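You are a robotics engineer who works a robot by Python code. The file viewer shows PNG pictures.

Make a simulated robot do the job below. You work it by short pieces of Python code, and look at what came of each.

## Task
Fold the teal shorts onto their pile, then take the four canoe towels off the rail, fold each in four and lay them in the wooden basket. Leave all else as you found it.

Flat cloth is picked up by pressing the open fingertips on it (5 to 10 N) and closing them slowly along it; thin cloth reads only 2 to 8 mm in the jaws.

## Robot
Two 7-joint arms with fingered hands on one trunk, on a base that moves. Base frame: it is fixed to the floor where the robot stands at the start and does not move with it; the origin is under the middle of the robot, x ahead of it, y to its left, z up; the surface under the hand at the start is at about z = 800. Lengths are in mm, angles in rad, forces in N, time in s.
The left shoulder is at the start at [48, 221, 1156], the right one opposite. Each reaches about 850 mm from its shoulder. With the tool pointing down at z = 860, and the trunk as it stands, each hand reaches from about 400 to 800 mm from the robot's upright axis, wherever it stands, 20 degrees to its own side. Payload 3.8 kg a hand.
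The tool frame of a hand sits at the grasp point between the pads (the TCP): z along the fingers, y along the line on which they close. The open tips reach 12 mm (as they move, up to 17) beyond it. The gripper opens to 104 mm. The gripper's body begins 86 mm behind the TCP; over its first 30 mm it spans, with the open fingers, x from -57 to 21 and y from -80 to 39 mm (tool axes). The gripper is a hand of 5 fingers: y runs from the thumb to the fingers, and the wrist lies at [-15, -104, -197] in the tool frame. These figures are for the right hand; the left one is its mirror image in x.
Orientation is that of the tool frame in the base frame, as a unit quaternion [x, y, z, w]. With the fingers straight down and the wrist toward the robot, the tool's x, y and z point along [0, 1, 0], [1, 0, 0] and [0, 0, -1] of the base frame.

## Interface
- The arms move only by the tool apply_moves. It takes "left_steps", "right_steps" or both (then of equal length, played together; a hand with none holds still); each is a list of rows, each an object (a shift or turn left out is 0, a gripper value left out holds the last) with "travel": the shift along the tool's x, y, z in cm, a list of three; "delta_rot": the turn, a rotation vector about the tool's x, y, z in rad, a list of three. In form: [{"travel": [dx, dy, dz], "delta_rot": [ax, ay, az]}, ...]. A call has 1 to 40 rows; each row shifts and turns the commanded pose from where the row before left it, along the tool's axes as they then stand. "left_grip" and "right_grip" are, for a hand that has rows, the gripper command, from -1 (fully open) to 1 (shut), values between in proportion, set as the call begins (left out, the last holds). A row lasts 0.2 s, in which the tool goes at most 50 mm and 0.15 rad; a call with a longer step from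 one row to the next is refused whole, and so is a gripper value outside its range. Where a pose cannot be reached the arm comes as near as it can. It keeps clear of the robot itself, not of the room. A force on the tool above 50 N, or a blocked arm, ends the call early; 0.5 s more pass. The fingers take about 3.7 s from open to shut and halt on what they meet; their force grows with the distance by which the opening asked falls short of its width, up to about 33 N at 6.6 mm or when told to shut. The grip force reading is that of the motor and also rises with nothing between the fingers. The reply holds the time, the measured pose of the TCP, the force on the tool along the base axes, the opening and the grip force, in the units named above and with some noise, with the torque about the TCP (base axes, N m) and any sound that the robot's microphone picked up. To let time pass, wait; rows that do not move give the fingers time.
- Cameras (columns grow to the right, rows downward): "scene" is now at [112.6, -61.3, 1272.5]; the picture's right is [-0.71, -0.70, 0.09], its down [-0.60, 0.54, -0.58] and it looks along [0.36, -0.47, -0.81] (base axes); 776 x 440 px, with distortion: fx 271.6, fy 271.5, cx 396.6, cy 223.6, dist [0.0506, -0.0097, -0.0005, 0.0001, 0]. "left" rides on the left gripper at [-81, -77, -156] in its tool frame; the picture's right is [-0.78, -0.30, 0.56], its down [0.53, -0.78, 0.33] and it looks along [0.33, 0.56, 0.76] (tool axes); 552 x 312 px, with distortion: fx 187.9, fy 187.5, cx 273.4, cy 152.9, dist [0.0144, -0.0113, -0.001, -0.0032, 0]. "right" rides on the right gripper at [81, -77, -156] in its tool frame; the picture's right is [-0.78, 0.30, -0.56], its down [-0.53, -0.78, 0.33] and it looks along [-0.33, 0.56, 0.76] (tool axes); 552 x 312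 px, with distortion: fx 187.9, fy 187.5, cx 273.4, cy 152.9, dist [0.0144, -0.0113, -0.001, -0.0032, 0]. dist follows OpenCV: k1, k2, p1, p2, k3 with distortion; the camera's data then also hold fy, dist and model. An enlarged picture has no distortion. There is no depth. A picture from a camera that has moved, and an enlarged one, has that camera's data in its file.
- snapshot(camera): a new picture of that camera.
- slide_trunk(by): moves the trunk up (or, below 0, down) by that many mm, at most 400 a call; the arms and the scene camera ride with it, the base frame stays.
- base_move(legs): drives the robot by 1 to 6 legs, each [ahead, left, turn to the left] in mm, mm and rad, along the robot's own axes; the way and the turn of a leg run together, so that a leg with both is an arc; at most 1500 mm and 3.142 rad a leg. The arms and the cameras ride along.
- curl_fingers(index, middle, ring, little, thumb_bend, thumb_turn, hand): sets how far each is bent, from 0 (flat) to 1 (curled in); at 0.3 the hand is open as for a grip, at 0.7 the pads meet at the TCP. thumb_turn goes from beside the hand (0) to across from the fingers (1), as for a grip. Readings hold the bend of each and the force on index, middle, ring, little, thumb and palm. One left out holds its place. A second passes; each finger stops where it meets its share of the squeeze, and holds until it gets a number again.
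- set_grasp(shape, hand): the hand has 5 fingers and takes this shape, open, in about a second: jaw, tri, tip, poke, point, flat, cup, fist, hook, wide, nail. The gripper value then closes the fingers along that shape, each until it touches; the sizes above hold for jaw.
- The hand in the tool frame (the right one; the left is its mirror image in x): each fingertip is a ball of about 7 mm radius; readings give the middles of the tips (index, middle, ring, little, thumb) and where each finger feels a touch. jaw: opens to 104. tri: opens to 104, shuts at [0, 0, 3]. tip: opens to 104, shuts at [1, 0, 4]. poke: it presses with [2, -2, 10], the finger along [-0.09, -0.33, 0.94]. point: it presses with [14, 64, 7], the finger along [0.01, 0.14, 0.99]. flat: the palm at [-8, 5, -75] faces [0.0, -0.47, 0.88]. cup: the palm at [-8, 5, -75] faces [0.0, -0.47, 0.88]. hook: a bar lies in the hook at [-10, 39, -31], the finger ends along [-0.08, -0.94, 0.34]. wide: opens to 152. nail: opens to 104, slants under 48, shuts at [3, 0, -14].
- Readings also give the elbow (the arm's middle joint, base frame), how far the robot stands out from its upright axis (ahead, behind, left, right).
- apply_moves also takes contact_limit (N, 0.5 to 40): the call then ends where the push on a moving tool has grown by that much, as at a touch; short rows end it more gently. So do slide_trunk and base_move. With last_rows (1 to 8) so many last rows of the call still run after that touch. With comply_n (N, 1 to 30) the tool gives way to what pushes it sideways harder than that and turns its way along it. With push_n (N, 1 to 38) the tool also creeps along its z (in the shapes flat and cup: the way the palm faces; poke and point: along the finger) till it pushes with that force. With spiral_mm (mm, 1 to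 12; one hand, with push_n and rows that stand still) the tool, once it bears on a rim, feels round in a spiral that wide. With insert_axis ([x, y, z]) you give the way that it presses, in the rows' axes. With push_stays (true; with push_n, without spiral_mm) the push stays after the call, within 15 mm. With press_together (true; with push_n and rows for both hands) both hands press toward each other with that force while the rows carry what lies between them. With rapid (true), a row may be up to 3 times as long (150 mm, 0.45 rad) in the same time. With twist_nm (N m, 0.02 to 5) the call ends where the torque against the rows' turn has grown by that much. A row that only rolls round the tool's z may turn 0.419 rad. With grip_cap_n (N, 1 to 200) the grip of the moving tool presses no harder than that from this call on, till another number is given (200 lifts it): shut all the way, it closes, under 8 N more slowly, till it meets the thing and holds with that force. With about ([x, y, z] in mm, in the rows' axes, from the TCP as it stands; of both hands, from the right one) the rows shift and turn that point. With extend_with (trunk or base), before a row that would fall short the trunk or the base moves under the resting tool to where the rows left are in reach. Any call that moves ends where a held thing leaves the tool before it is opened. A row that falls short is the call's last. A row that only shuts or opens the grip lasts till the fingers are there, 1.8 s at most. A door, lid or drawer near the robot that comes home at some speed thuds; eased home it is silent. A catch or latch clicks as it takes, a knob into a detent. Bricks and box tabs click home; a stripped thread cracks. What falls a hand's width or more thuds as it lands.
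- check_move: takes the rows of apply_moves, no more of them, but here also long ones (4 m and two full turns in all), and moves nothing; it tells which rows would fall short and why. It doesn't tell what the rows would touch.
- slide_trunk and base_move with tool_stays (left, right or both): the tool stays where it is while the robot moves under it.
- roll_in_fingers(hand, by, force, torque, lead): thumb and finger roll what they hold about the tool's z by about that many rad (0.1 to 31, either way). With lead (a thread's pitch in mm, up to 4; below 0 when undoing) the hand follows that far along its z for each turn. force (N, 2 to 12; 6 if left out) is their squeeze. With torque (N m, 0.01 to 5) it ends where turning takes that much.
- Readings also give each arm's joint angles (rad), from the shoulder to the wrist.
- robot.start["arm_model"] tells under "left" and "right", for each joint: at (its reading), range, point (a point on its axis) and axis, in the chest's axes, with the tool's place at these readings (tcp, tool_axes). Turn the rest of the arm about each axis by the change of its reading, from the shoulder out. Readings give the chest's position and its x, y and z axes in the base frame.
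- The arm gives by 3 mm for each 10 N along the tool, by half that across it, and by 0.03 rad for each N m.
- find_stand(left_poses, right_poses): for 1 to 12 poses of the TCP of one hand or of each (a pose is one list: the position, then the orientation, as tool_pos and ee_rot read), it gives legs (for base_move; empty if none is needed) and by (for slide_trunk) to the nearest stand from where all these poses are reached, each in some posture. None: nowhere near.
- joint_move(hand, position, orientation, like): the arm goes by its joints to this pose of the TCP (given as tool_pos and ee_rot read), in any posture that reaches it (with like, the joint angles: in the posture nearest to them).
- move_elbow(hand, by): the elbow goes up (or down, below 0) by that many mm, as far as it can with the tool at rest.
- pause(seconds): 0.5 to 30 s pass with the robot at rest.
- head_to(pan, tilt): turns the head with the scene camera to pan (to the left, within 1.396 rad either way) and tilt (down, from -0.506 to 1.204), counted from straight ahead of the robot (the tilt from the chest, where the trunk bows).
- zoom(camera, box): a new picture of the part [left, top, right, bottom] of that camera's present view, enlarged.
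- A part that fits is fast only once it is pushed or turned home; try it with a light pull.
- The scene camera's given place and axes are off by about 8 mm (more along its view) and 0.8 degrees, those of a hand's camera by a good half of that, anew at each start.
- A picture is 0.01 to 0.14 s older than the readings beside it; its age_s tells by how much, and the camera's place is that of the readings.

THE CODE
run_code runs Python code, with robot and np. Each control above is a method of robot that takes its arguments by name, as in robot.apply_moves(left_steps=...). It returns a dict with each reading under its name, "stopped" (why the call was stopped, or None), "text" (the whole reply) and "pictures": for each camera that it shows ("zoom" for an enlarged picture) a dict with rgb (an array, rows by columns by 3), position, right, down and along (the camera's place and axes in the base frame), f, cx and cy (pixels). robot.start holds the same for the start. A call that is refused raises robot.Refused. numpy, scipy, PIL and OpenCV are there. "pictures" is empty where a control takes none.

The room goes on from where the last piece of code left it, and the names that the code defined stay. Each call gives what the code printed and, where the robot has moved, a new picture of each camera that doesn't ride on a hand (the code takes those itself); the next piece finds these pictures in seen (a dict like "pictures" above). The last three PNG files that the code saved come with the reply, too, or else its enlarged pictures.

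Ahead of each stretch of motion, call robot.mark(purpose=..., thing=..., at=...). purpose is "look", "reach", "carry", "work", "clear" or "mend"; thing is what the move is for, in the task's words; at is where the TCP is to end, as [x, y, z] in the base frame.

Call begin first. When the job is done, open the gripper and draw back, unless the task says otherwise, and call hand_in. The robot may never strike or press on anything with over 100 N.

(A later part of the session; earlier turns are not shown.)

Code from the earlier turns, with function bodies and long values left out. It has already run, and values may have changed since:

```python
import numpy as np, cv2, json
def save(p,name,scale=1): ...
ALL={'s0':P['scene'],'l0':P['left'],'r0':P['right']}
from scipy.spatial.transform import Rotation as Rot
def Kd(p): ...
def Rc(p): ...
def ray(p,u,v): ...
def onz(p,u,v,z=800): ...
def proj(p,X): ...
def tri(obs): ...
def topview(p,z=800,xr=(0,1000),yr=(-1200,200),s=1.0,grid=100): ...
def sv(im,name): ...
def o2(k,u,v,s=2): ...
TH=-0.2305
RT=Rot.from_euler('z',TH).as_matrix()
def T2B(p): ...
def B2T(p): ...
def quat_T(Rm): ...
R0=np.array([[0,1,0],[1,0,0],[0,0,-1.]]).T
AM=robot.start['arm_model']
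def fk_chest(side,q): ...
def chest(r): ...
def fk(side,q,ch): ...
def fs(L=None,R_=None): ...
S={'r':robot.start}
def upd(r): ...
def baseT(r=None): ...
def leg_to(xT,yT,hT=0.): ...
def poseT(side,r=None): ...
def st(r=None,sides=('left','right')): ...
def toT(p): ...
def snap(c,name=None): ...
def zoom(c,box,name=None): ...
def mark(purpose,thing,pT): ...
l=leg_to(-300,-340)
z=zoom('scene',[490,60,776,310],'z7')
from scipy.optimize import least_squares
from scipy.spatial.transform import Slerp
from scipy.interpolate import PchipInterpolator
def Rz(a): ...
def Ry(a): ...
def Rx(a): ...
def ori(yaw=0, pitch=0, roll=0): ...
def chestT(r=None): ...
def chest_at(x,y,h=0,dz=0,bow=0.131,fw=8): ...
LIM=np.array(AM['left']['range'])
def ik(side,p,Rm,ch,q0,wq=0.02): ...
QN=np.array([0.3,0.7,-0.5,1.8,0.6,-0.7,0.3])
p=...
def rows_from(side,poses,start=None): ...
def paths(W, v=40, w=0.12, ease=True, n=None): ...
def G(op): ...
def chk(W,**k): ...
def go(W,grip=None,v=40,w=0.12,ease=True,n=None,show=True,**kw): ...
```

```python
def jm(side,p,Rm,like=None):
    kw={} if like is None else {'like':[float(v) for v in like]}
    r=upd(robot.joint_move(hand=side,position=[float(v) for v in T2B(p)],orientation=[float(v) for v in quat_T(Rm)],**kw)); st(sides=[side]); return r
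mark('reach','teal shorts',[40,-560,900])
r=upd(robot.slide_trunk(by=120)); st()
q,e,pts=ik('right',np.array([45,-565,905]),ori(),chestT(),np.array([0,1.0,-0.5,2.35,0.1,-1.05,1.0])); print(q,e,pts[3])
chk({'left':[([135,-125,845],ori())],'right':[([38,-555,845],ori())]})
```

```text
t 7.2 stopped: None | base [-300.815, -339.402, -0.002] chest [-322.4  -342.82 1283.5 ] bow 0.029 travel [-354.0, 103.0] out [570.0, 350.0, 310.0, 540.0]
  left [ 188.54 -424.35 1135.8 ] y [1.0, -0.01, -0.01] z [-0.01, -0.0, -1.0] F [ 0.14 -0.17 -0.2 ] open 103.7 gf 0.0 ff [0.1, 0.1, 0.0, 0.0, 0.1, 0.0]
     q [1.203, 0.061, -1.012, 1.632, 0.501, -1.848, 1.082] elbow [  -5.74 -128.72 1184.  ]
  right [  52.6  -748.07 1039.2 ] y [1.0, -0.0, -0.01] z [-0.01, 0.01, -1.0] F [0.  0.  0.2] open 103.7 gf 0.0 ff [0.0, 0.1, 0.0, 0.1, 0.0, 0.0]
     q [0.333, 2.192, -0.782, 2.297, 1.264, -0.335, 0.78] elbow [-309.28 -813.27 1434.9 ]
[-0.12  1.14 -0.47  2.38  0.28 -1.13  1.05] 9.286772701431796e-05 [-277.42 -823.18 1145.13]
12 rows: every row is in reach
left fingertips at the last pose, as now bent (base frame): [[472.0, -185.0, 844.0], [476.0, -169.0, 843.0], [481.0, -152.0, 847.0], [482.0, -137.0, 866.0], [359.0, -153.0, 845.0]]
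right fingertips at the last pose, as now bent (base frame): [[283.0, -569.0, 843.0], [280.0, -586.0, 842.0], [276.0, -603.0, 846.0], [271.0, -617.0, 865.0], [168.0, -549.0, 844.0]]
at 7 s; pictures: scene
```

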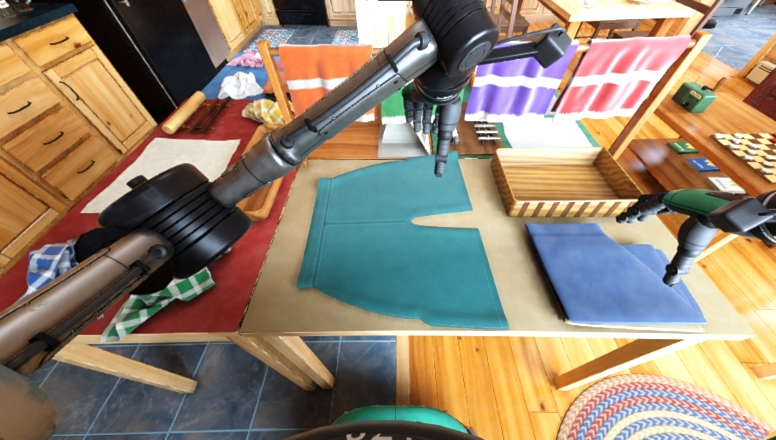

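```python
snap('scene','s3');snap('left','l3');snap('right','r3')
mark('reach','teal shorts',[38,-556,850])
jm('right',[45,-570,915],ori(),like=q)
go({'left':[([132,-124,850],ori())],'right':[([36,-556,850],ori())]},grip=G(54))
print(S['r']['left_fingertips'],S['r']['right_fingertips'])
def tips(side,r=None):
    r=r or S['r']; p,Rm=poseT(side,r); return p+np.array(r[side+'_fingertips'])@Rm.T
def ann(p,pts,scale=2,col=(255,0,0)):
    im=cv2.resize(p['rgb'],None,fx=scale,fy=scale,interpolation=cv2.INTER_CUBIC)
    for uv in proj(p,pts):
        cv2.drawMarker(im,tuple(int(round((c+.5)*scale-.5)) for c in uv),col,cv2.MARKER_CROSS,10,1)
    return im
def foot(side,z=802):
    t=tips(side); f=t.copy(); f[:,2]=z; return np.vstack([t,f])
snap('scene','s4');snap('left','l4');snap('right','r4')
sv(ann(ALL['s4'],np.vstack([tips('left'),tips('right')])),'a.png')
zl=zoom('left',[190,80,430,312],'zl4'); zr=zoom('right',[122,80,362,312],'zr4')
sv(ann(zl,foot('left')),'b.png'); sv(ann(zr,foot('right')),'c.png')
```

```text
t 10.3 stopped: None | base [-300.815, -339.402, -0.002] chest [-322.5  -342.44 1283.5 ] bow 0.029 travel [-354.0, 103.0] out [570.0, 350.0, 310.0, 560.0]
  right [  44.94 -569.7   915.2 ] y [1.0, 0.0, 0.0] z [0.0, -0.0, -1.0] F [-0.15 -0.24  0.1 ] open 103.7 gf 0.0 ff [0.0, 0.0, 0.0, 0.0, 0.1, 0.0]
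     q [-0.136, 1.164, -0.422, 2.402, 0.312, -1.136, 1.047] elbow [-278.31 -827.47 1152.8 ]
t 13.2 stopped: None | base [-300.815, -339.402, -0.002] chest [-322.4  -342.41 1283.  ] bow 0.030 travel [-354.0, 103.0] out [500.0, 350.0, 540.0, 540.0]
  left [ 129.31 -123.83  850.1 ] y [1.0, 0.0, -0.01] z [-0.01, -0.0, -1.0] F [ 0.07 -0.29 -0.2 ] open 53.6 gf 0.0 ff [0.0, 0.0, 0.0, 0.0, 0.1, 0.0]
     q [0.586, 1.075, -1.155, 1.997, 0.34, -0.972, 1.176] elbow [-184.84  123.23 1150.  ]
  right [  35.91 -555.69  849.9 ] y [1.0, -0.0, 0.0] z [0.0, -0.0, -1.0] F [ 0.19 -0.37  0.1 ] open 52.1 gf 0.0 ff [0.0, 0.1, 0.0, 0.1, 0.0, 0.0]
     q [-0.169, 1.014, -0.546, 2.267, 0.108, -1.059, 1.042] elbow [-292.34 -803.13 1113.1 ]
   left joints allow a turn about the tool's z of : [0.698, -2.094]
   right joints allow a turn about the tool's z of : [1.571, -4.189]
[[-5.6, 33.5, 4.1], [10.7, 34.2, 4.4], [27.1, 35.8, 0.3], [43.1, 35.8, -12.1], [0.8, -34.7, 3.0]] [[5.9, 33.5, 4.4], [-11.2, 34.7, 3.7], [-26.6, 35.1, 0.9], [-42.4, 37.5, -12.3], [-0.1, -33.9, 3.2]]
at 13 s; pictures: scene, a.png, b.png, c.png
```

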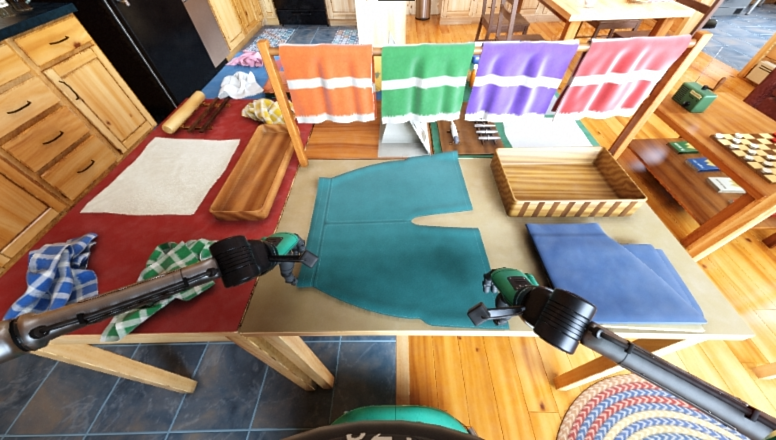

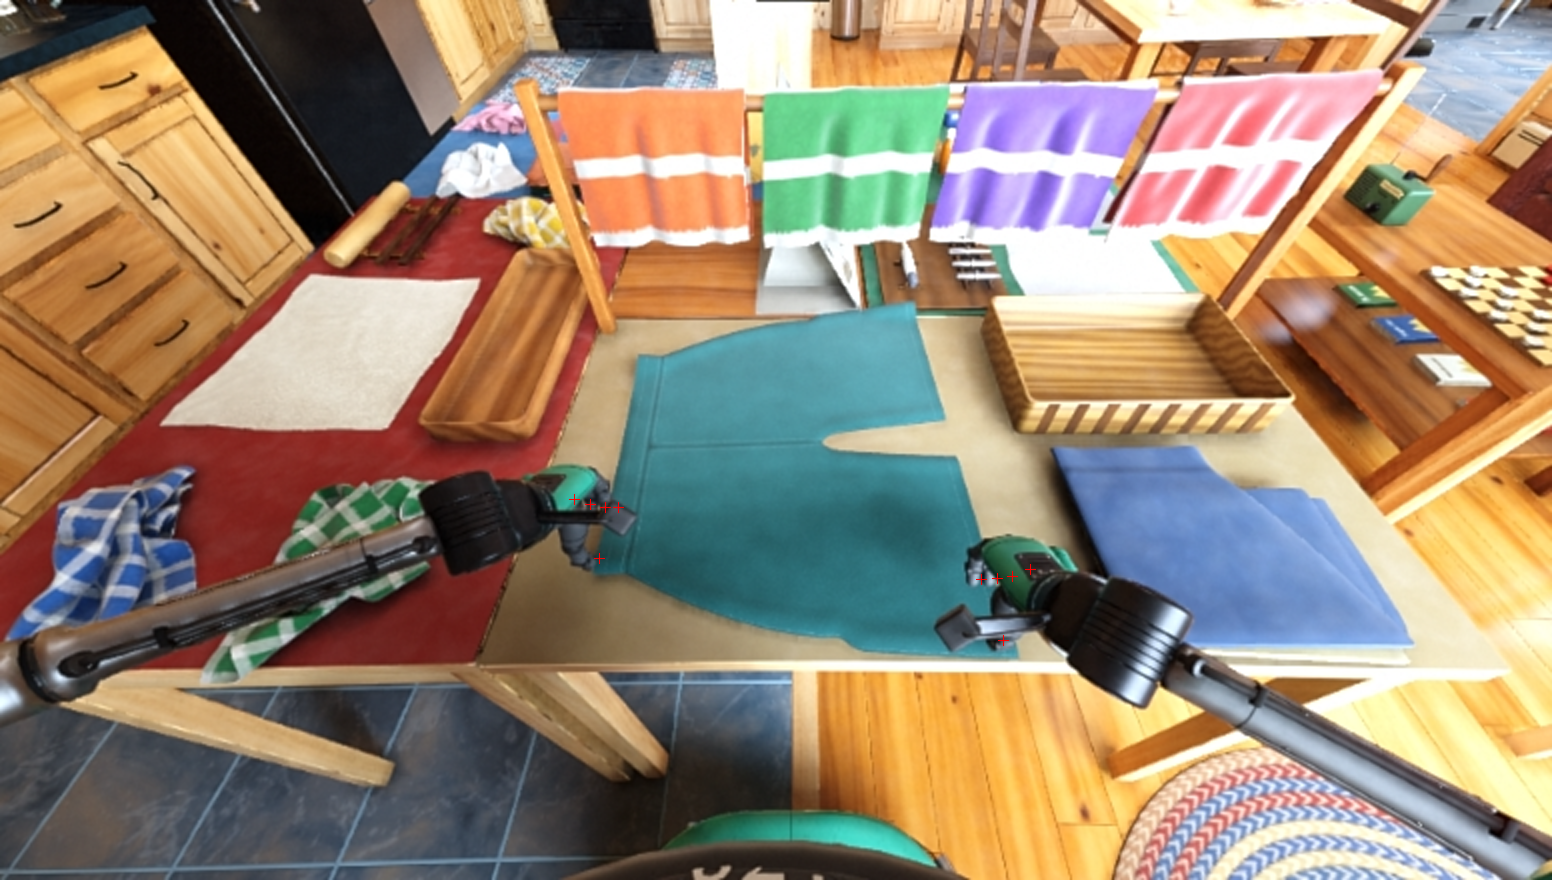

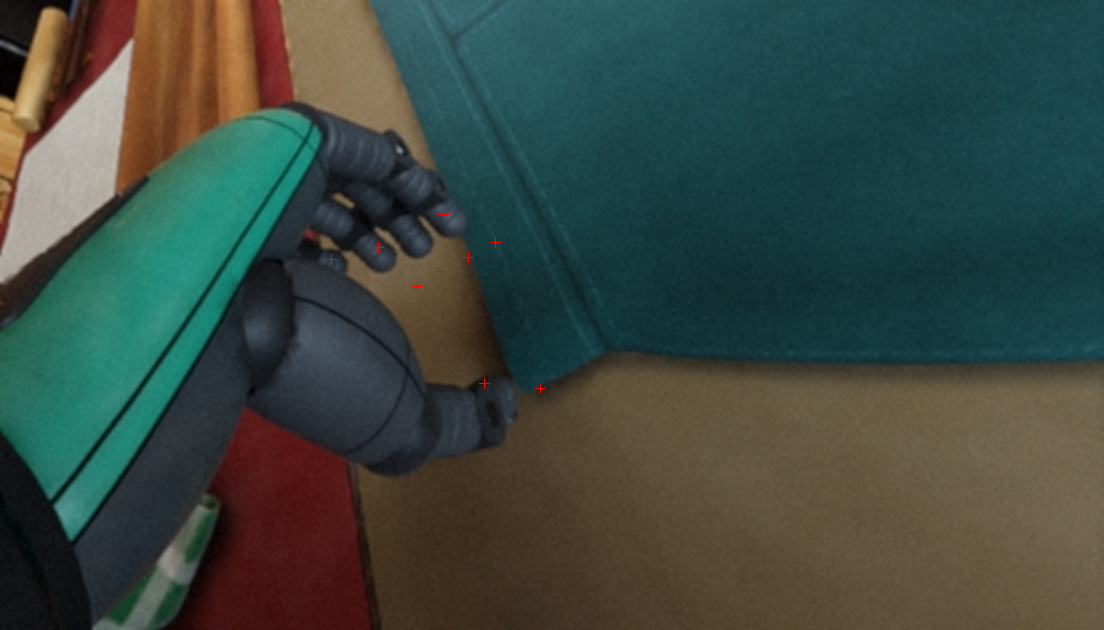

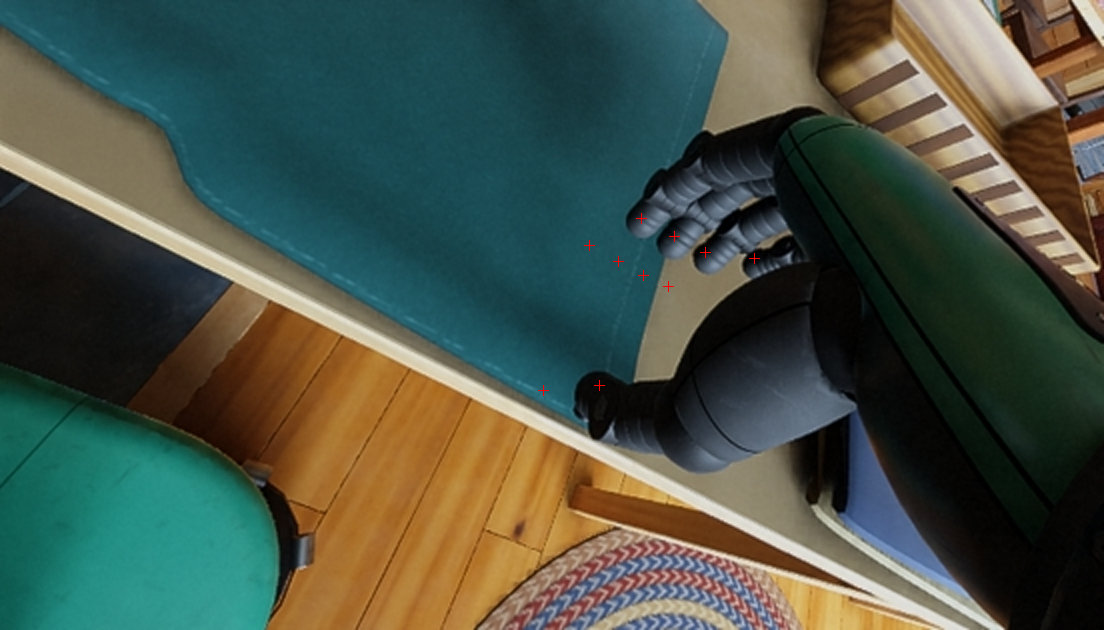

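```python
for k in ALL:
    if 'cam' not in ALL[k]: ALL[k]['cam']={'s':'scene','l':'left','r':'right','z':'x'}[k[0]]
names=[k for k in ALL if k[0] in 'slr']
sift=cv2.SIFT_create(contrastThreshold=0.02)
def rays(p,uv):
    K,d=Kd(p); n=cv2.undistortPointsIter(np.array(uv,float).reshape(-1,1,2),K,d,None,None,(3,50,1e-9))[:,0]
    return np.c_[n,np.ones(len(n))]
FE={}
def feats(k):
    if k not in FE:
        g=cv2.cvtColor(cv2.resize(ALL[k]['rgb'],None,fx=2,fy=2,interpolation=cv2.INTER_CUBIC),cv2.COLOR_RGB2GRAY)
        kp,de=sift.detectAndCompute(g,None); FE[k]=(rays(ALL[k],[((a.pt[0]+.5)/2-.5,(a.pt[1]+.5)/2-.5) for a in kp]),de)
    return FE[k]
def match(a,b):
    na,da=feats(a);nb,db=feats(b); out=[]
    pa,pb=ALL[a],ALL[b]; bl=pb['position']-pa['position']
    if np.linalg.norm(bl)<40: return out
    for m,m2 in cv2.BFMatcher().knnMatch(da,db,k=2):
        if m.distance<0.72*m2.distance:
            u=Rc(pa)@na[m.queryIdx];v=Rc(pb)@nb[m.trainIdx];u/=np.linalg.norm(u);v/=np.linalg.norm(v)
            n=np.cross(bl,u);n/=np.linalg.norm(n)
            if abs(n@v)<0.05:
                t=np.linalg.lstsq(np.c_[u,-v],bl,rcond=None)[0]
                if t.min()>330: out.append((na[m.queryIdx],nb[m.trainIdx]))
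    return out
M={}
for i,a in enumerate(names):
    for b in names[i+1:]:
        m=match(a,b)
        if len(m)>=5: M[a,b]=(np.array([x[0] for x in m]),np.array([x[1] for x in m]))
print({k:len(v[0]) for k,v in M.items()})
CI={'scene':0,'left':1,'right':2}
def corr(p,x):
    c=x[6*CI[p['cam']]:6*CI[p['cam']]+6]; R_=Rc(p)
    return p['position']+R_@c[:3],R_@Rot.from_rotvec(c[3:]/100).as_matrix()
TIPOBS=[('zl4','left',[(0,449,219),(1,415,241),(2,380,256),(3,332,264)]),('zr4','right',[(0,642,222),(1,674,242),(2,709,259),(3,757,265)])]
def res(x):
    r=[]
    for (a,b),(na,nb) in M.items():
        ca,Ra=corr(ALL[a],x);cb,Rb=corr(ALL[b],x)
        u=na@Ra.T;v=nb@Rb.T;u/=np.linalg.norm(u,axis=1)[:,None];v/=np.linalg.norm(v,axis=1)[:,None]
        bl=(cb-ca)/np.linalg.norm(cb-ca); n1=np.cross(bl,u);n2=np.cross(bl,v)
        e=(n1*v).sum(1)/np.sqrt((n1**2).sum(1)+(n2**2).sum(1))
        r.append(e/0.003*min(1,np.sqrt(25/len(e))))
    for k,s,ob in TIPOBS:
        c,R_=corr(ALL[k],x);t=tips(s,ALL[k]['r'])
        for i,u,v in ob:
            w=R_.T@(t[i]-c); n=rays(ALL[k],[((u+.5)/2-.5,(v+.5)/2-.5)])[0]; r.append((w[:2]/w[2]-n[:2])/0.006)
    r.append(x/np.array([5,5,7,.9,.9,.9]+[3,3,4,.55,.55,.55]*2))
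    return np.concatenate(r)
s=least_squares(res,np.zeros(18),loss='soft_l1'); CAL=s.x; print(CAL.reshape(3,6)); print(np.median(abs(res(np.zeros(18)))),np.median(abs(res(CAL))))
def cal(p):
    if p.get('cal') or p['cam']=='x': return p
    q=dict(p); c,R_=corr(p,CAL); q['position']=c; q['right'],q['down'],q['along']=R_.T; q['cal']=True; return q
def oc(k,u,v,s=2): return (cal(ALL[k]),(u+.5)/s-.5,(v+.5)/s-.5)
F={'waist far':[oc('s0',459,279),oc('l0',675,147),oc('r0',482,1),oc('s1',637,565),oc('s2',602,238),oc('s4',638,354)],
'waist near':[oc('s0',589,518),oc('l0',831,518),oc('r0',79,129),oc('s1',683,868),oc('s2',546,493),oc('zl4',527,392)],
'junction':[oc('s0',557,370),oc('l0',780,267),oc('r0',393,86),oc('s1',690,667),oc('zl4',458,43),oc('s4',652,447)],
'far hem':[oc('s0',742,154),oc('r0',737,248),oc('s1',891,482),oc('l2',622,85),oc('s4',914,302)],
'near hem':[oc('s1',1227,826),oc('s2',1071,591),oc('r2',150,989-624),oc('s4',1018,657)],
'near inner':[oc('s2',991,356),oc('l2',790,255),oc('r2',409,720-624),oc('s4',957,456),oc('zr4',728,33)],
}
for k,v in F.items():
    X,e=tri(v); print(k,X,np.array(e))
```

```text
{('s0', 'r0'): 26, ('s0', 's1'): 60, ('s0', 's2'): 36, ('s0', 'r2'): 7, ('s0', 's3'): 25, ('s0', 's4'): 28, ('l0', 'l2'): 26, ('l0', 's3'): 8, ('l0', 'l3'): 33, ('l0', 's4'): 6, ('l0', 'l4'): 50, ('r0', 's1'): 11, ('r0', 's2'): 7, ('r0', 'r2'): 11, ('r0', 's3'): 8, ('r0', 's4'): 7, ('s1', 's2'): 27, ('s1', 'l2'): 5, ('s1', 'r2'): 33, ('s1', 's3'): 33, ('s1', 'l3'): 6, ('s1', 'r3'): 37, ('s1', 's4'): 36, ('s1', 'r4'): 14, ('s2', 'l2'): 16, ('s2', 'r2'): 40, ('s2', 's3'): 682, ('s2', 'l3'): 7, ('s2', 'r3'): 21, ('s2', 's4'): 603, ('s2', 'l4'): 5, ('s2', 'r4'): 45, ('l2', 's3'): 11, ('l2', 'l3'): 116, ('l2', 'r3'): 8, ('l2', 's4'): 13, ('l2', 'l4'): 21, ('r2', 's3'):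 11, ('r2', 'r3'): 357, ('r2', 's4'): 18, ('r2', 'r4'): 168, ('s3', 'l3'): 21, ('s3', 'r3'): 10, ('s3', 'l4'): 16, ('s3', 'r4'): 30, ('l3', 'r3'): 16, ('l3', 's4'): 13, ('l3', 'l4'): 29, ('r3', 's4'): 15, ('r3', 'r4'): 131, ('s4', 'l4'): 14, ('s4', 'r4'): 25}
[[ 8.66 -5.09  2.3  -0.05  0.48  1.14]
 [-2.58 -0.78  9.21  0.63 -0.49 -1.42]
 [-3.43 -0.52  5.65  0.03  1.71 -1.3 ]]
0.20159753592606067 0.1261384049499022
waist far [ 487.53 -103.62  815.89] [2.81 0.4  0.97 2.17 1.72 1.49]
waist near [ 105.1  -112.98  803.9 ] [0.7  0.72 2.69 2.25 0.7  4.08]
junction [ 304.77 -149.88  800.29] [2.85 0.55 3.53 3.22 4.77 1.19]
far hem [ 615.4  -573.35  818.45] [1.47 3.39 1.15 2.06 1.89]
near hem [   2.34 -593.21  802.14] [0.21 0.61 0.54 0.24]
near inner [ 280.72 -585.56  801.1 ] [1.28 0.65 1.13 0.5  1.6 ]
at 13 s; pictures: none, as the robot has not moved
```

```python
_snap,_zoom=snap,zoom
def snap(c,name=None):
    p=cal(_snap(c))
    if name: ALL[name]=p
    return p
def zoom(c,box,name=None):
    p=cal(_zoom(c,box))
    if name: ALL[name]=p
    return p
def still(sides,n,grip=None,show=True,**kw):
    a={s+'_steps':[{'travel':[0,0,0]} for _ in range(n)] for s in sides}
    if grip is not None:
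        for s in sides: a[s+'_grip']=grip[s] if isinstance(grip,dict) else grip
    r=upd(robot.apply_moves(**a,**kw))
    if show: st(sides=sides)
    return r
def handviews(name='b.png',half=70):
    ims=[]
    for s in ('left','right'):
        p=snap(s); uv=proj(p,poseT(s)[0])[0]
        z=zoom(s,[uv[0]-half,max(0,uv[1]-half),uv[0]+half,min(312,uv[1]+half)],'h'+s)
        ims.append(cv2.resize(z['rgb'],None,fx=2,fy=2,interpolation=cv2.INTER_CUBIC))
    sv(np.vstack(ims),name)
B=['left','right']
mark('reach','teal shorts',[44,-565,814])
go({'left':[([146,-135,821],ori())],'right':[([44,-565,821],ori())]},v=20)
r=still(B,5,push_n=6)
print(r['text'][-600:])
handviews()
```

```text
t 14.3 stopped: None | base [-300.815, -339.402, -0.002] chest [-322.59 -342.05 1283.1 ] bow 0.029 travel [-354.0, 103.0] out [520.0, 350.0, 520.0, 540.0]
  left [ 146.62 -134.56  821.4 ] y [1.0, 0.0, 0.0] z [0.0, 0.0, -1.0] F [-0.07 -0.12  0.  ] open 53.6 gf 0.1 ff [0.1, 0.0, 0.1, 0.1, 0.0, 0.1]
     q [0.581, 0.97, -1.169, 1.869, 0.288, -0.937, 1.171] elbow [-173.48  104.12 1128.  ]
  right [  44.29 -564.72  821.8 ] y [1.0, 0.0, -0.0] z [-0.0, 0.01, -1.0] F [-0.15 -0.24  0.1 ] open 52.1 gf 0.0 ff [0.1, 0.1, 0.1, 0.0, 0.0, 0.1]
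     q [-0.164, 0.981, -0.562, 2.162, 0.094, -0.969, 1.028] elbow [-292.32 -797.99 1104.9 ]
   left joints allow a turn about the tool's z of : [0.698, -2.269]
   right joints allow a turn about the tool's z of : [1.745, -4.014]
t 15.8 stopped: None | base [-300.815, -339.402, -0.002] chest [-323.2 -342.5 1283. ] bow 0.029 travel [-354.0, 103.0] out [520.0, 350.0, 520.0, 530.0]
  left [ 147.02 -135.39  811.1 ] y [1.0, 0.0, 0.01] z [0.01, -0.0, -1.0] F [-0.61 -0.04  5.6 ] open 53.6 gf 0.0 ff [0.1, 0.0, 0.0, 0.0, 0.0, 0.0]
     q [0.567, 0.951, -1.173, 1.836, 0.265, -0.918, 1.178] elbow [-173.44  100.02 1122.9 ]
  right [  44.09 -565.17  811.4 ] y [1.0, 0.0, 0.0] z [0.0, 0.0, -1.0] F [ 0.77 -0.64  4.7 ] open 52.8 gf 0.1 ff [0.0, 0.0, 0.0, 0.0, 0.0, 0.0]
     q [-0.168, 0.962, -0.571, 2.131, 0.072, -0.946, 1.028] elbow [-294.42 -794.27 1101.1 ]
   left_mean force : [0.05, -0.05, 1.49]
   right_mean force : [0.3, -0.4, 1.41]
   left joints allow a turn about the tool's z of : [0.698, -2.443]
   right joints allow a turn about the tool's z of : [1.92, -0.698]
.7], [-26.6, 35.1, 0.9], [-42.4, 37.5, -12.3], [-0.1, -33.9, 3.2]]
right_joint angles: [-0.168, 0.962, -0.571, 2.131, 0.072, -0.946, 1.028]
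right_elbow: [-153.1, -720.0, 1101.1]
left joints allow a turn about the tool's z of: [0.698, -2.443]
right joints allow a turn about the tool's z of: [1.92, -0.698]
trunk travel left (down, up): [-354.0, 103.0]
robot x, y, heading: [-55.4, -275.7, -0.232]
stands out: [520.0, 350.0, 520.0, 530.0]
chest position: [-77.9, -273.6, 1283.0]
chest axes: [[0.9726, -0.2305, -0.0288], [0.2306, 0.973, 0.0001], [0.028, -0.0067, 0.9996]]
head pan, tilt: [0.002, 0.852]
at 16 s; pictures: scene, b.png
```

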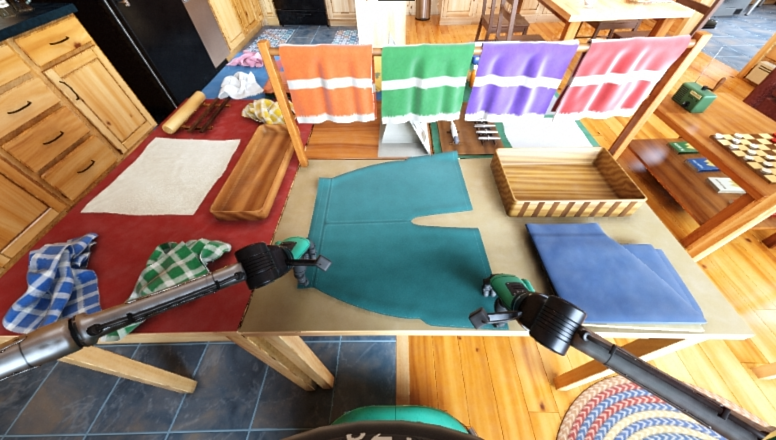

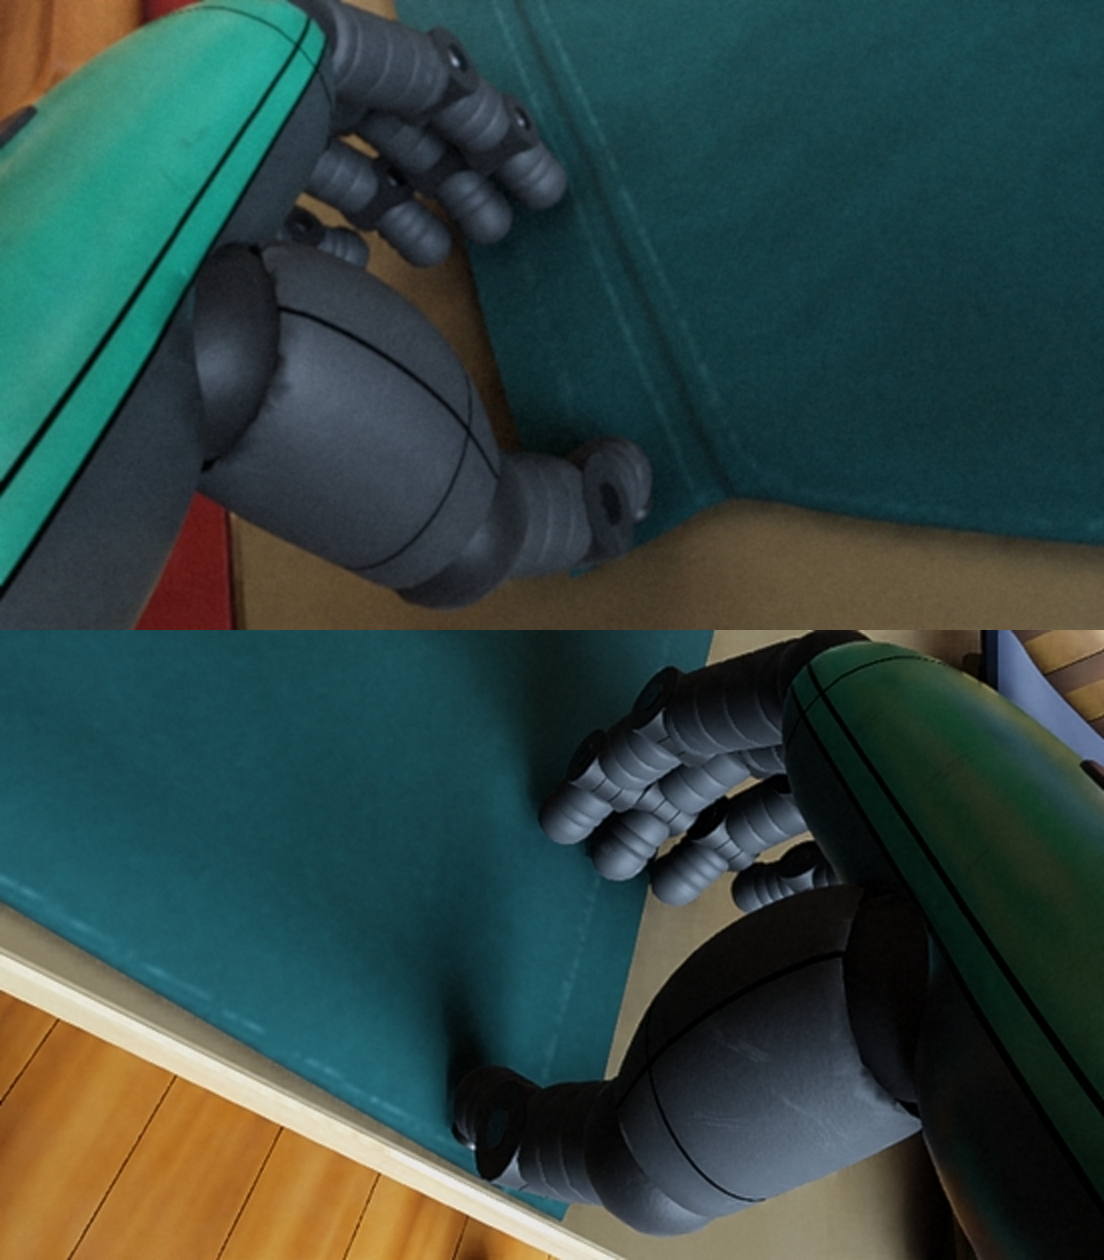

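```python
mark('work','teal shorts',[44,-565,812])
r=still(B,12,grip=1.0,push_n=7)
print(r['left_fingertips'],r['right_fingertips'])
handviews()
p=snap('scene','s5'); z=zoom('scene',[260,140,540,340]); save(z,'a.png',2)
```

```text
t 21.1 stopped: None | base [-300.815, -339.402, -0.002] chest [-323.58 -342.18 1282.9 ] bow 0.029 travel [-354.0, 103.0] out [500.0, 350.0, 520.0, 530.0]
  left [ 147.01 -135.8   812.3 ] y [1.0, 0.0, 0.01] z [0.01, -0.0, -1.0] F [ 1.12 -1.28  5.4 ] open 0.0 gf 32.7 ff [0.0, 0.0, 0.0, 0.0, 0.0, 0.0]
     q [0.565, 0.951, -1.169, 1.84, 0.265, -0.918, 1.178] elbow [-173.44  100.02 1122.9 ]
  right [  44.68 -562.88  812.2 ] y [1.0, 0.0, 0.0] z [0.0, 0.01, -1.0] F [-0.81  0.84  9.1 ] open 0.0 gf 33.2 ff [0.0, 0.0, 0.0, 0.0, 0.0, 0.0]
     q [-0.164, 0.956, -0.572, 2.131, 0.07, -0.948, 1.025] elbow [-293.6  -792.95 1098.8 ]
   left_mean force : [-0.22, -0.92, 7.03]
   right_mean force : [1.32, 1.91, 6.78]
   left joints allow a turn about the tool's z of : [0.698, -2.443]
   right joints allow a turn about the tool's z of : [1.92, -0.698]
[[-6.4, 4.7, 4.0], [10.3, 4.7, 4.4], [27.0, -1.1, 0.5], [42.8, 1.8, -12.6], [-1.1, -11.1, 3.7]] [[6.9, 6.2, 5.2], [-14.6, 3.8, 3.8], [-27.7, 0.5, 0.2], [-43.5, 2.5, -11.5], [-0.7, -6.9, 2.9]]
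at 21 s; pictures: scene, b.png, a.png
```

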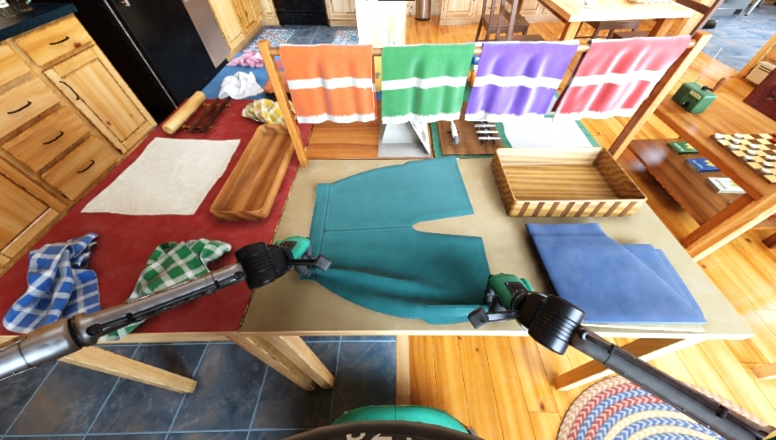

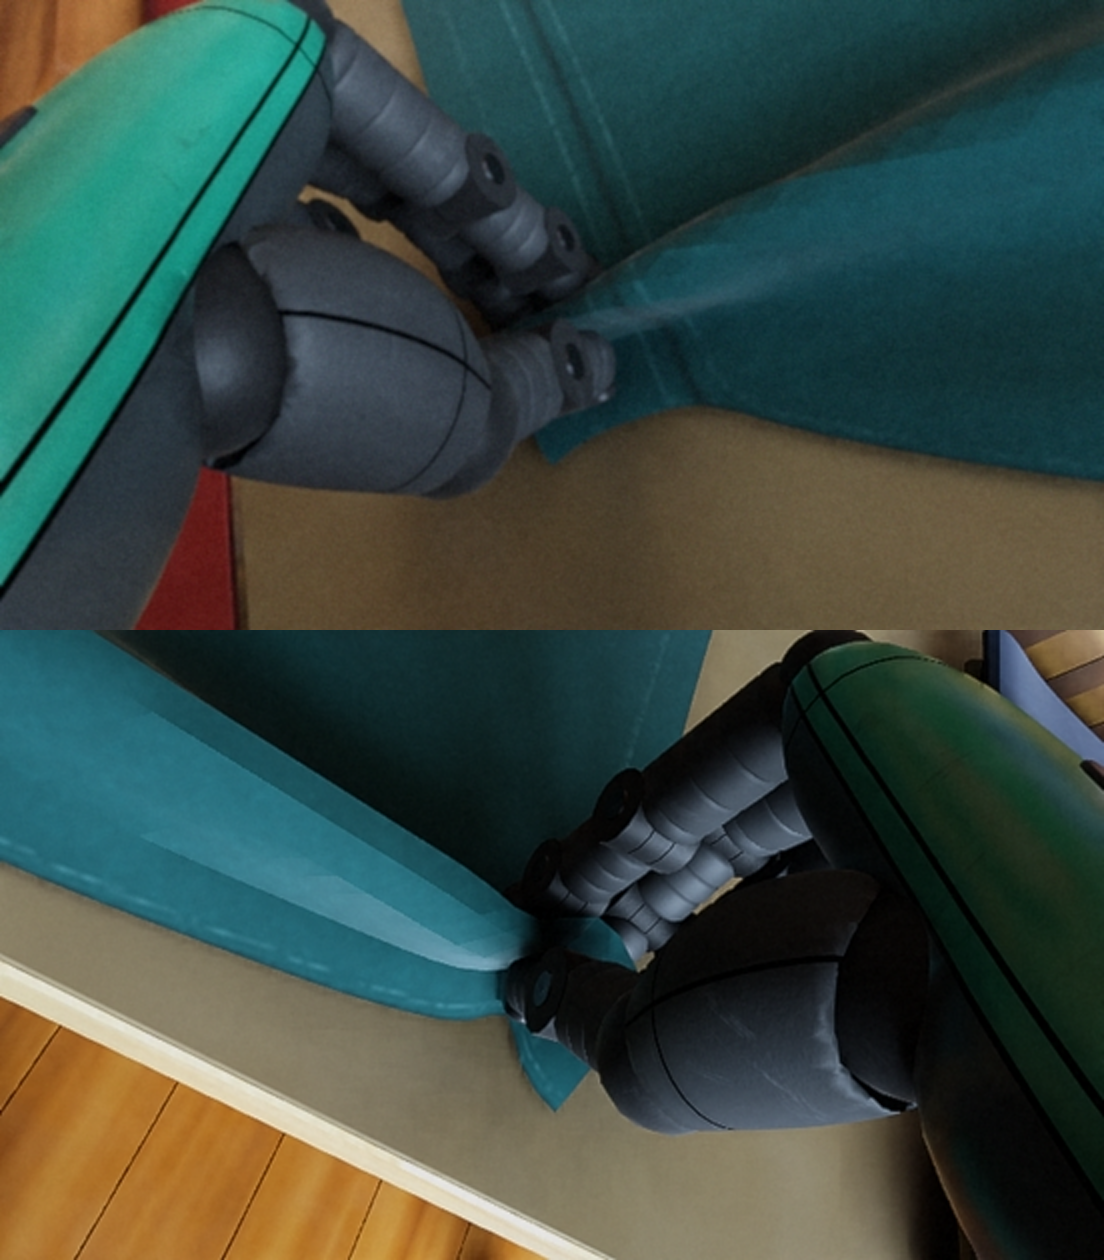

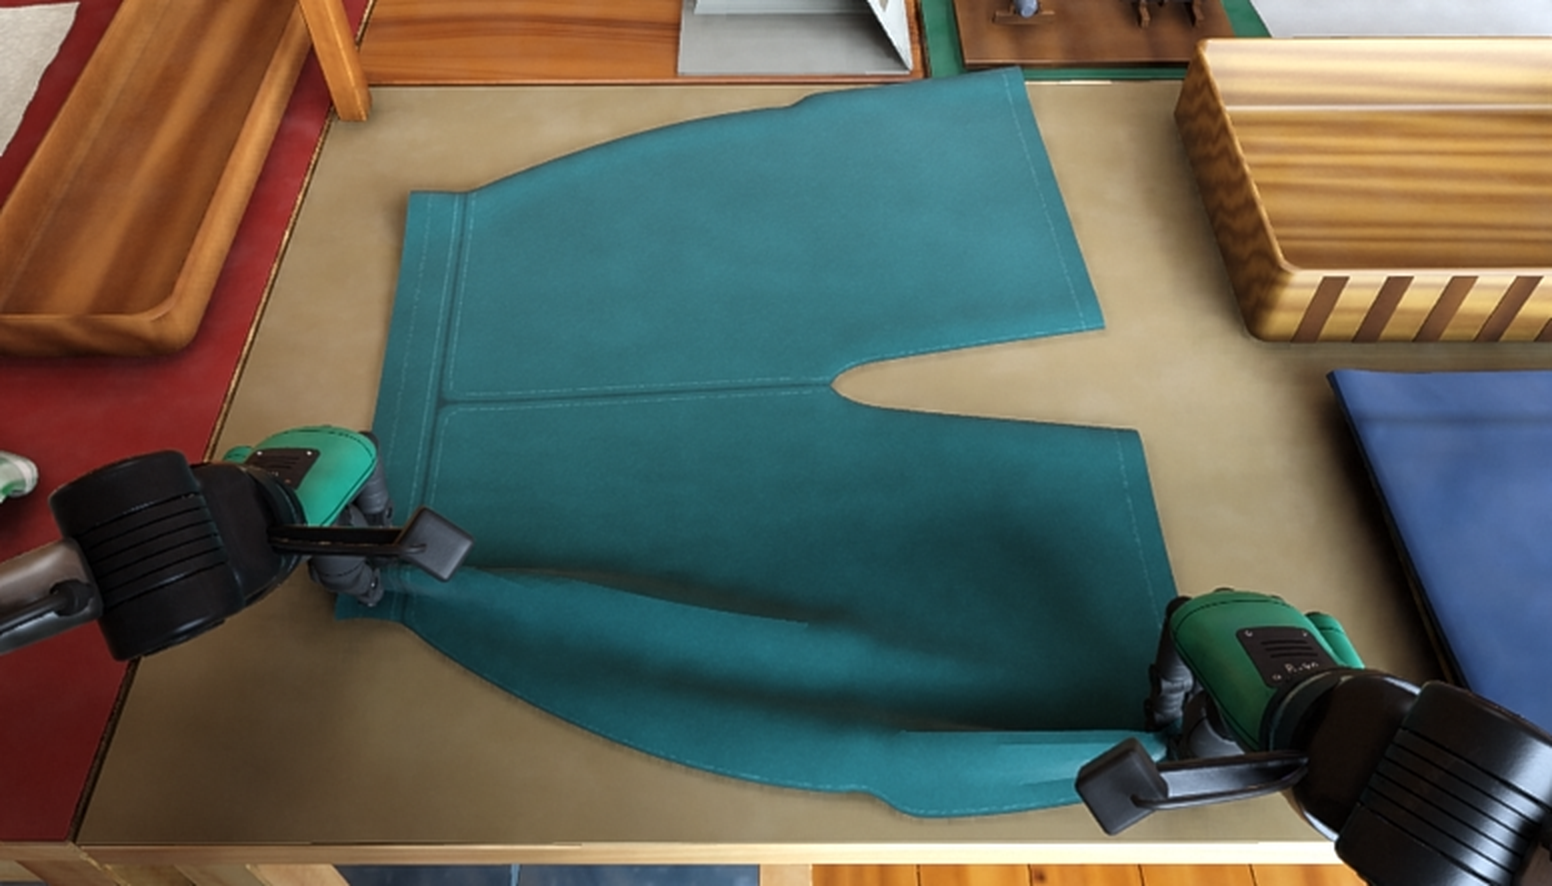

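```python
mark('work','teal shorts',[15,-565,862])
go({'left':[([142,-136,835],ori()),([122,-137,858],ori())],'right':[([38,-563,835],ori()),([15,-562,862],ori())]},v=18)
handviews()
z=zoom('scene',[260,140,540,340]); save(z,'a.png',2)
```

```text
t 22.4 stopped: None | base [-300.815, -339.402, -0.002] chest [-322.52 -342.34 1283.2 ] bow 0.029 travel [-354.0, 103.0] out [470.0, 350.0, 540.0, 550.0]
  left [ 121.53 -136.65  855.1 ] y [1.0, 0.0, -0.01] z [-0.01, 0.01, -1.0] F [ 0.03 -1.43 -0.5 ] open 0.0 gf 32.1 ff [0.0, 0.0, 0.0, 0.0, 0.0, 0.0]
     q [0.562, 1.054, -1.136, 2.035, 0.312, -1.031, 1.185] elbow [-185.07  118.96 1143.9 ]
  right [  15.01 -562.96  858.5 ] y [1.0, -0.01, -0.01] z [-0.01, -0.0, -1.0] F [ 0.7  1.4 -0.4] open 0.0 gf 33.1 ff [0.0, 0.0, 0.0, 0.0, 0.0, 0.1]
     q [-0.271, 1.087, -0.487, 2.34, 0.094, -1.054, 1.103] elbow [-302.64 -815.72 1132.9 ]
   left joints allow a turn about the tool's z of : [3.84, -1.396]
   right joints allow a turn about the tool's z of : [1.571, -4.189]
at 23 s; pictures: scene, b.png, a.png
```

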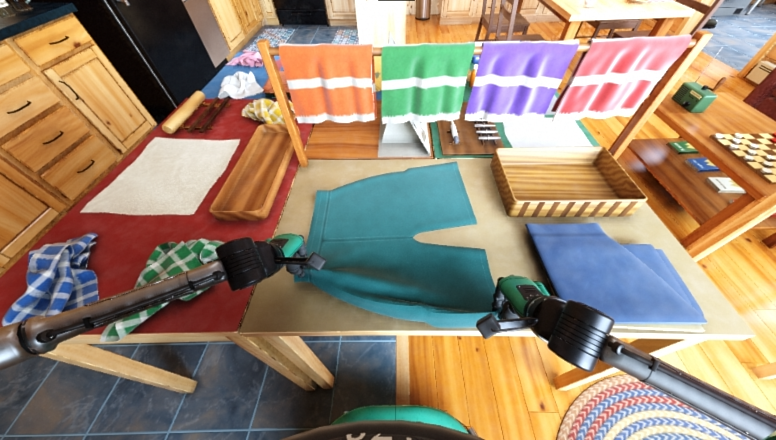

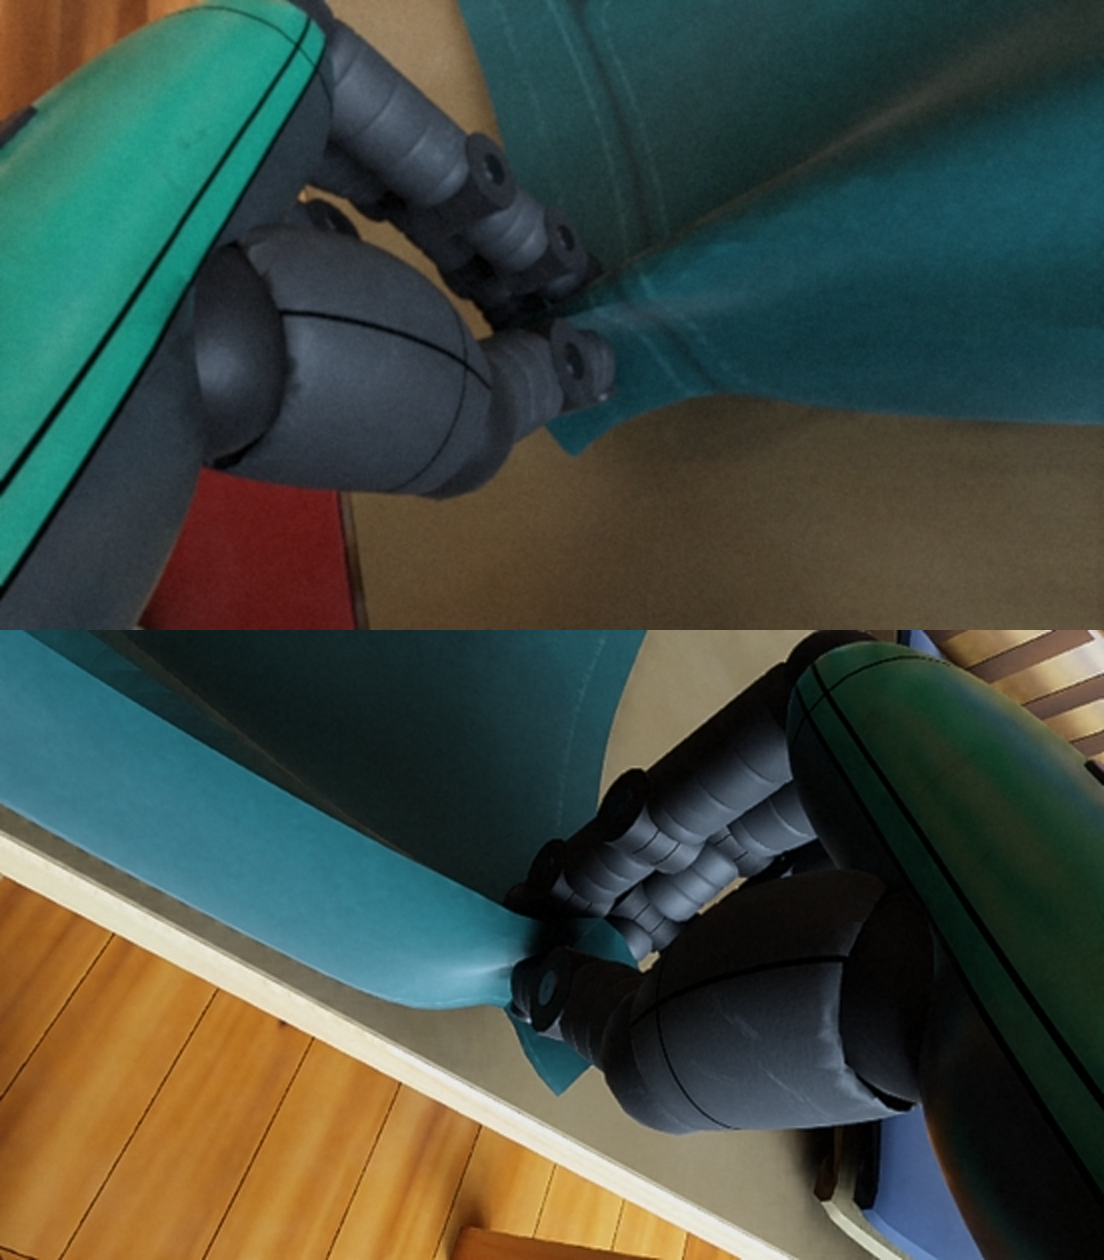

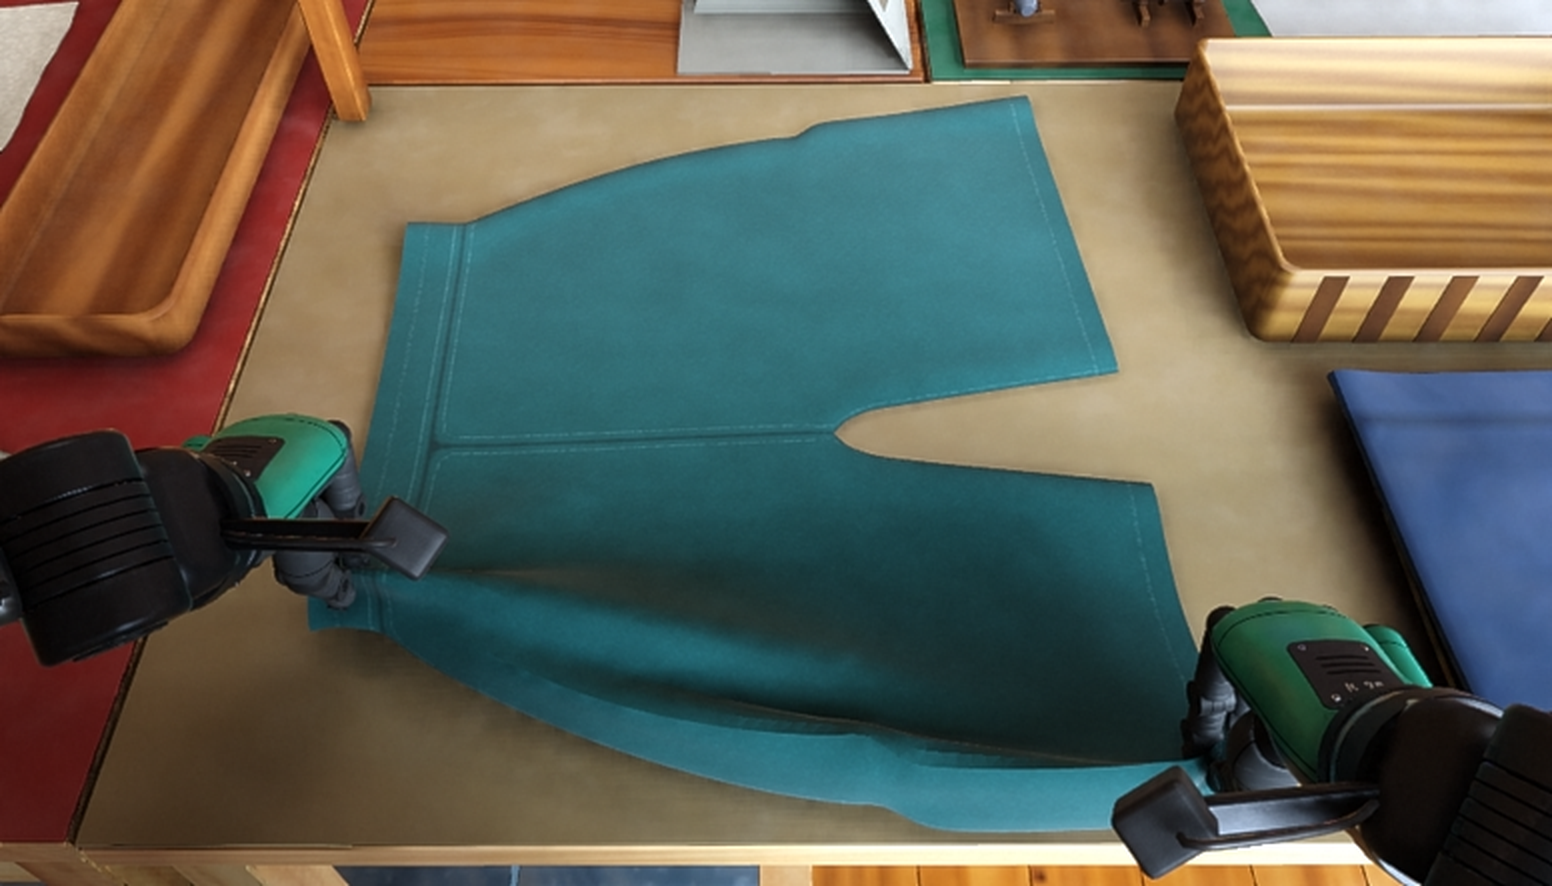

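```python
mark('work','teal shorts',[-70,-563,860])
r=upd(robot.base_move(legs=[leg_to(-386,-340)])); st()
z=zoom('scene',[270,130,530,310],'z8'); save(z,'a.png',2)
sv(topview(z,z=803,xr=(-120,620),yr=(-680,-40),s=1.5,grid=50),'b.png')
```

```text
t 24.7 stopped: None | base [-385.617, -339.581, 0.002] chest [-406.35 -342.29 1283.  ] bow 0.031 travel [-354.0, 103.0] out [470.0, 390.0, 540.0, 550.0]
  left [  36.8  -135.78  854.4 ] y [1.0, 0.01, -0.01] z [-0.01, 0.01, -1.0] F [-0.26 -1.5  -0.8 ] open 0.0 gf 32.2 ff [0.0, 0.0, 0.1, 0.0, 0.0, 0.0]
     q [0.564, 1.054, -1.136, 2.035, 0.314, -1.03, 1.185] elbow [-271.45  118.93 1144.  ]
  right [ -69.73 -562.51  857.8 ] y [1.0, -0.0, -0.01] z [-0.01, -0.0, -1.0] F [ 0.16  1.06 -0.1 ] open 0.0 gf 33.0 ff [0.1, 0.0, 0.1, 0.0, 0.1, 0.0]
     q [-0.272, 1.087, -0.489, 2.34, 0.093, -1.054, 1.103] elbow [-386.89 -816.07 1133.  ]
at 25 s; pictures: scene, a.png, b.png
```

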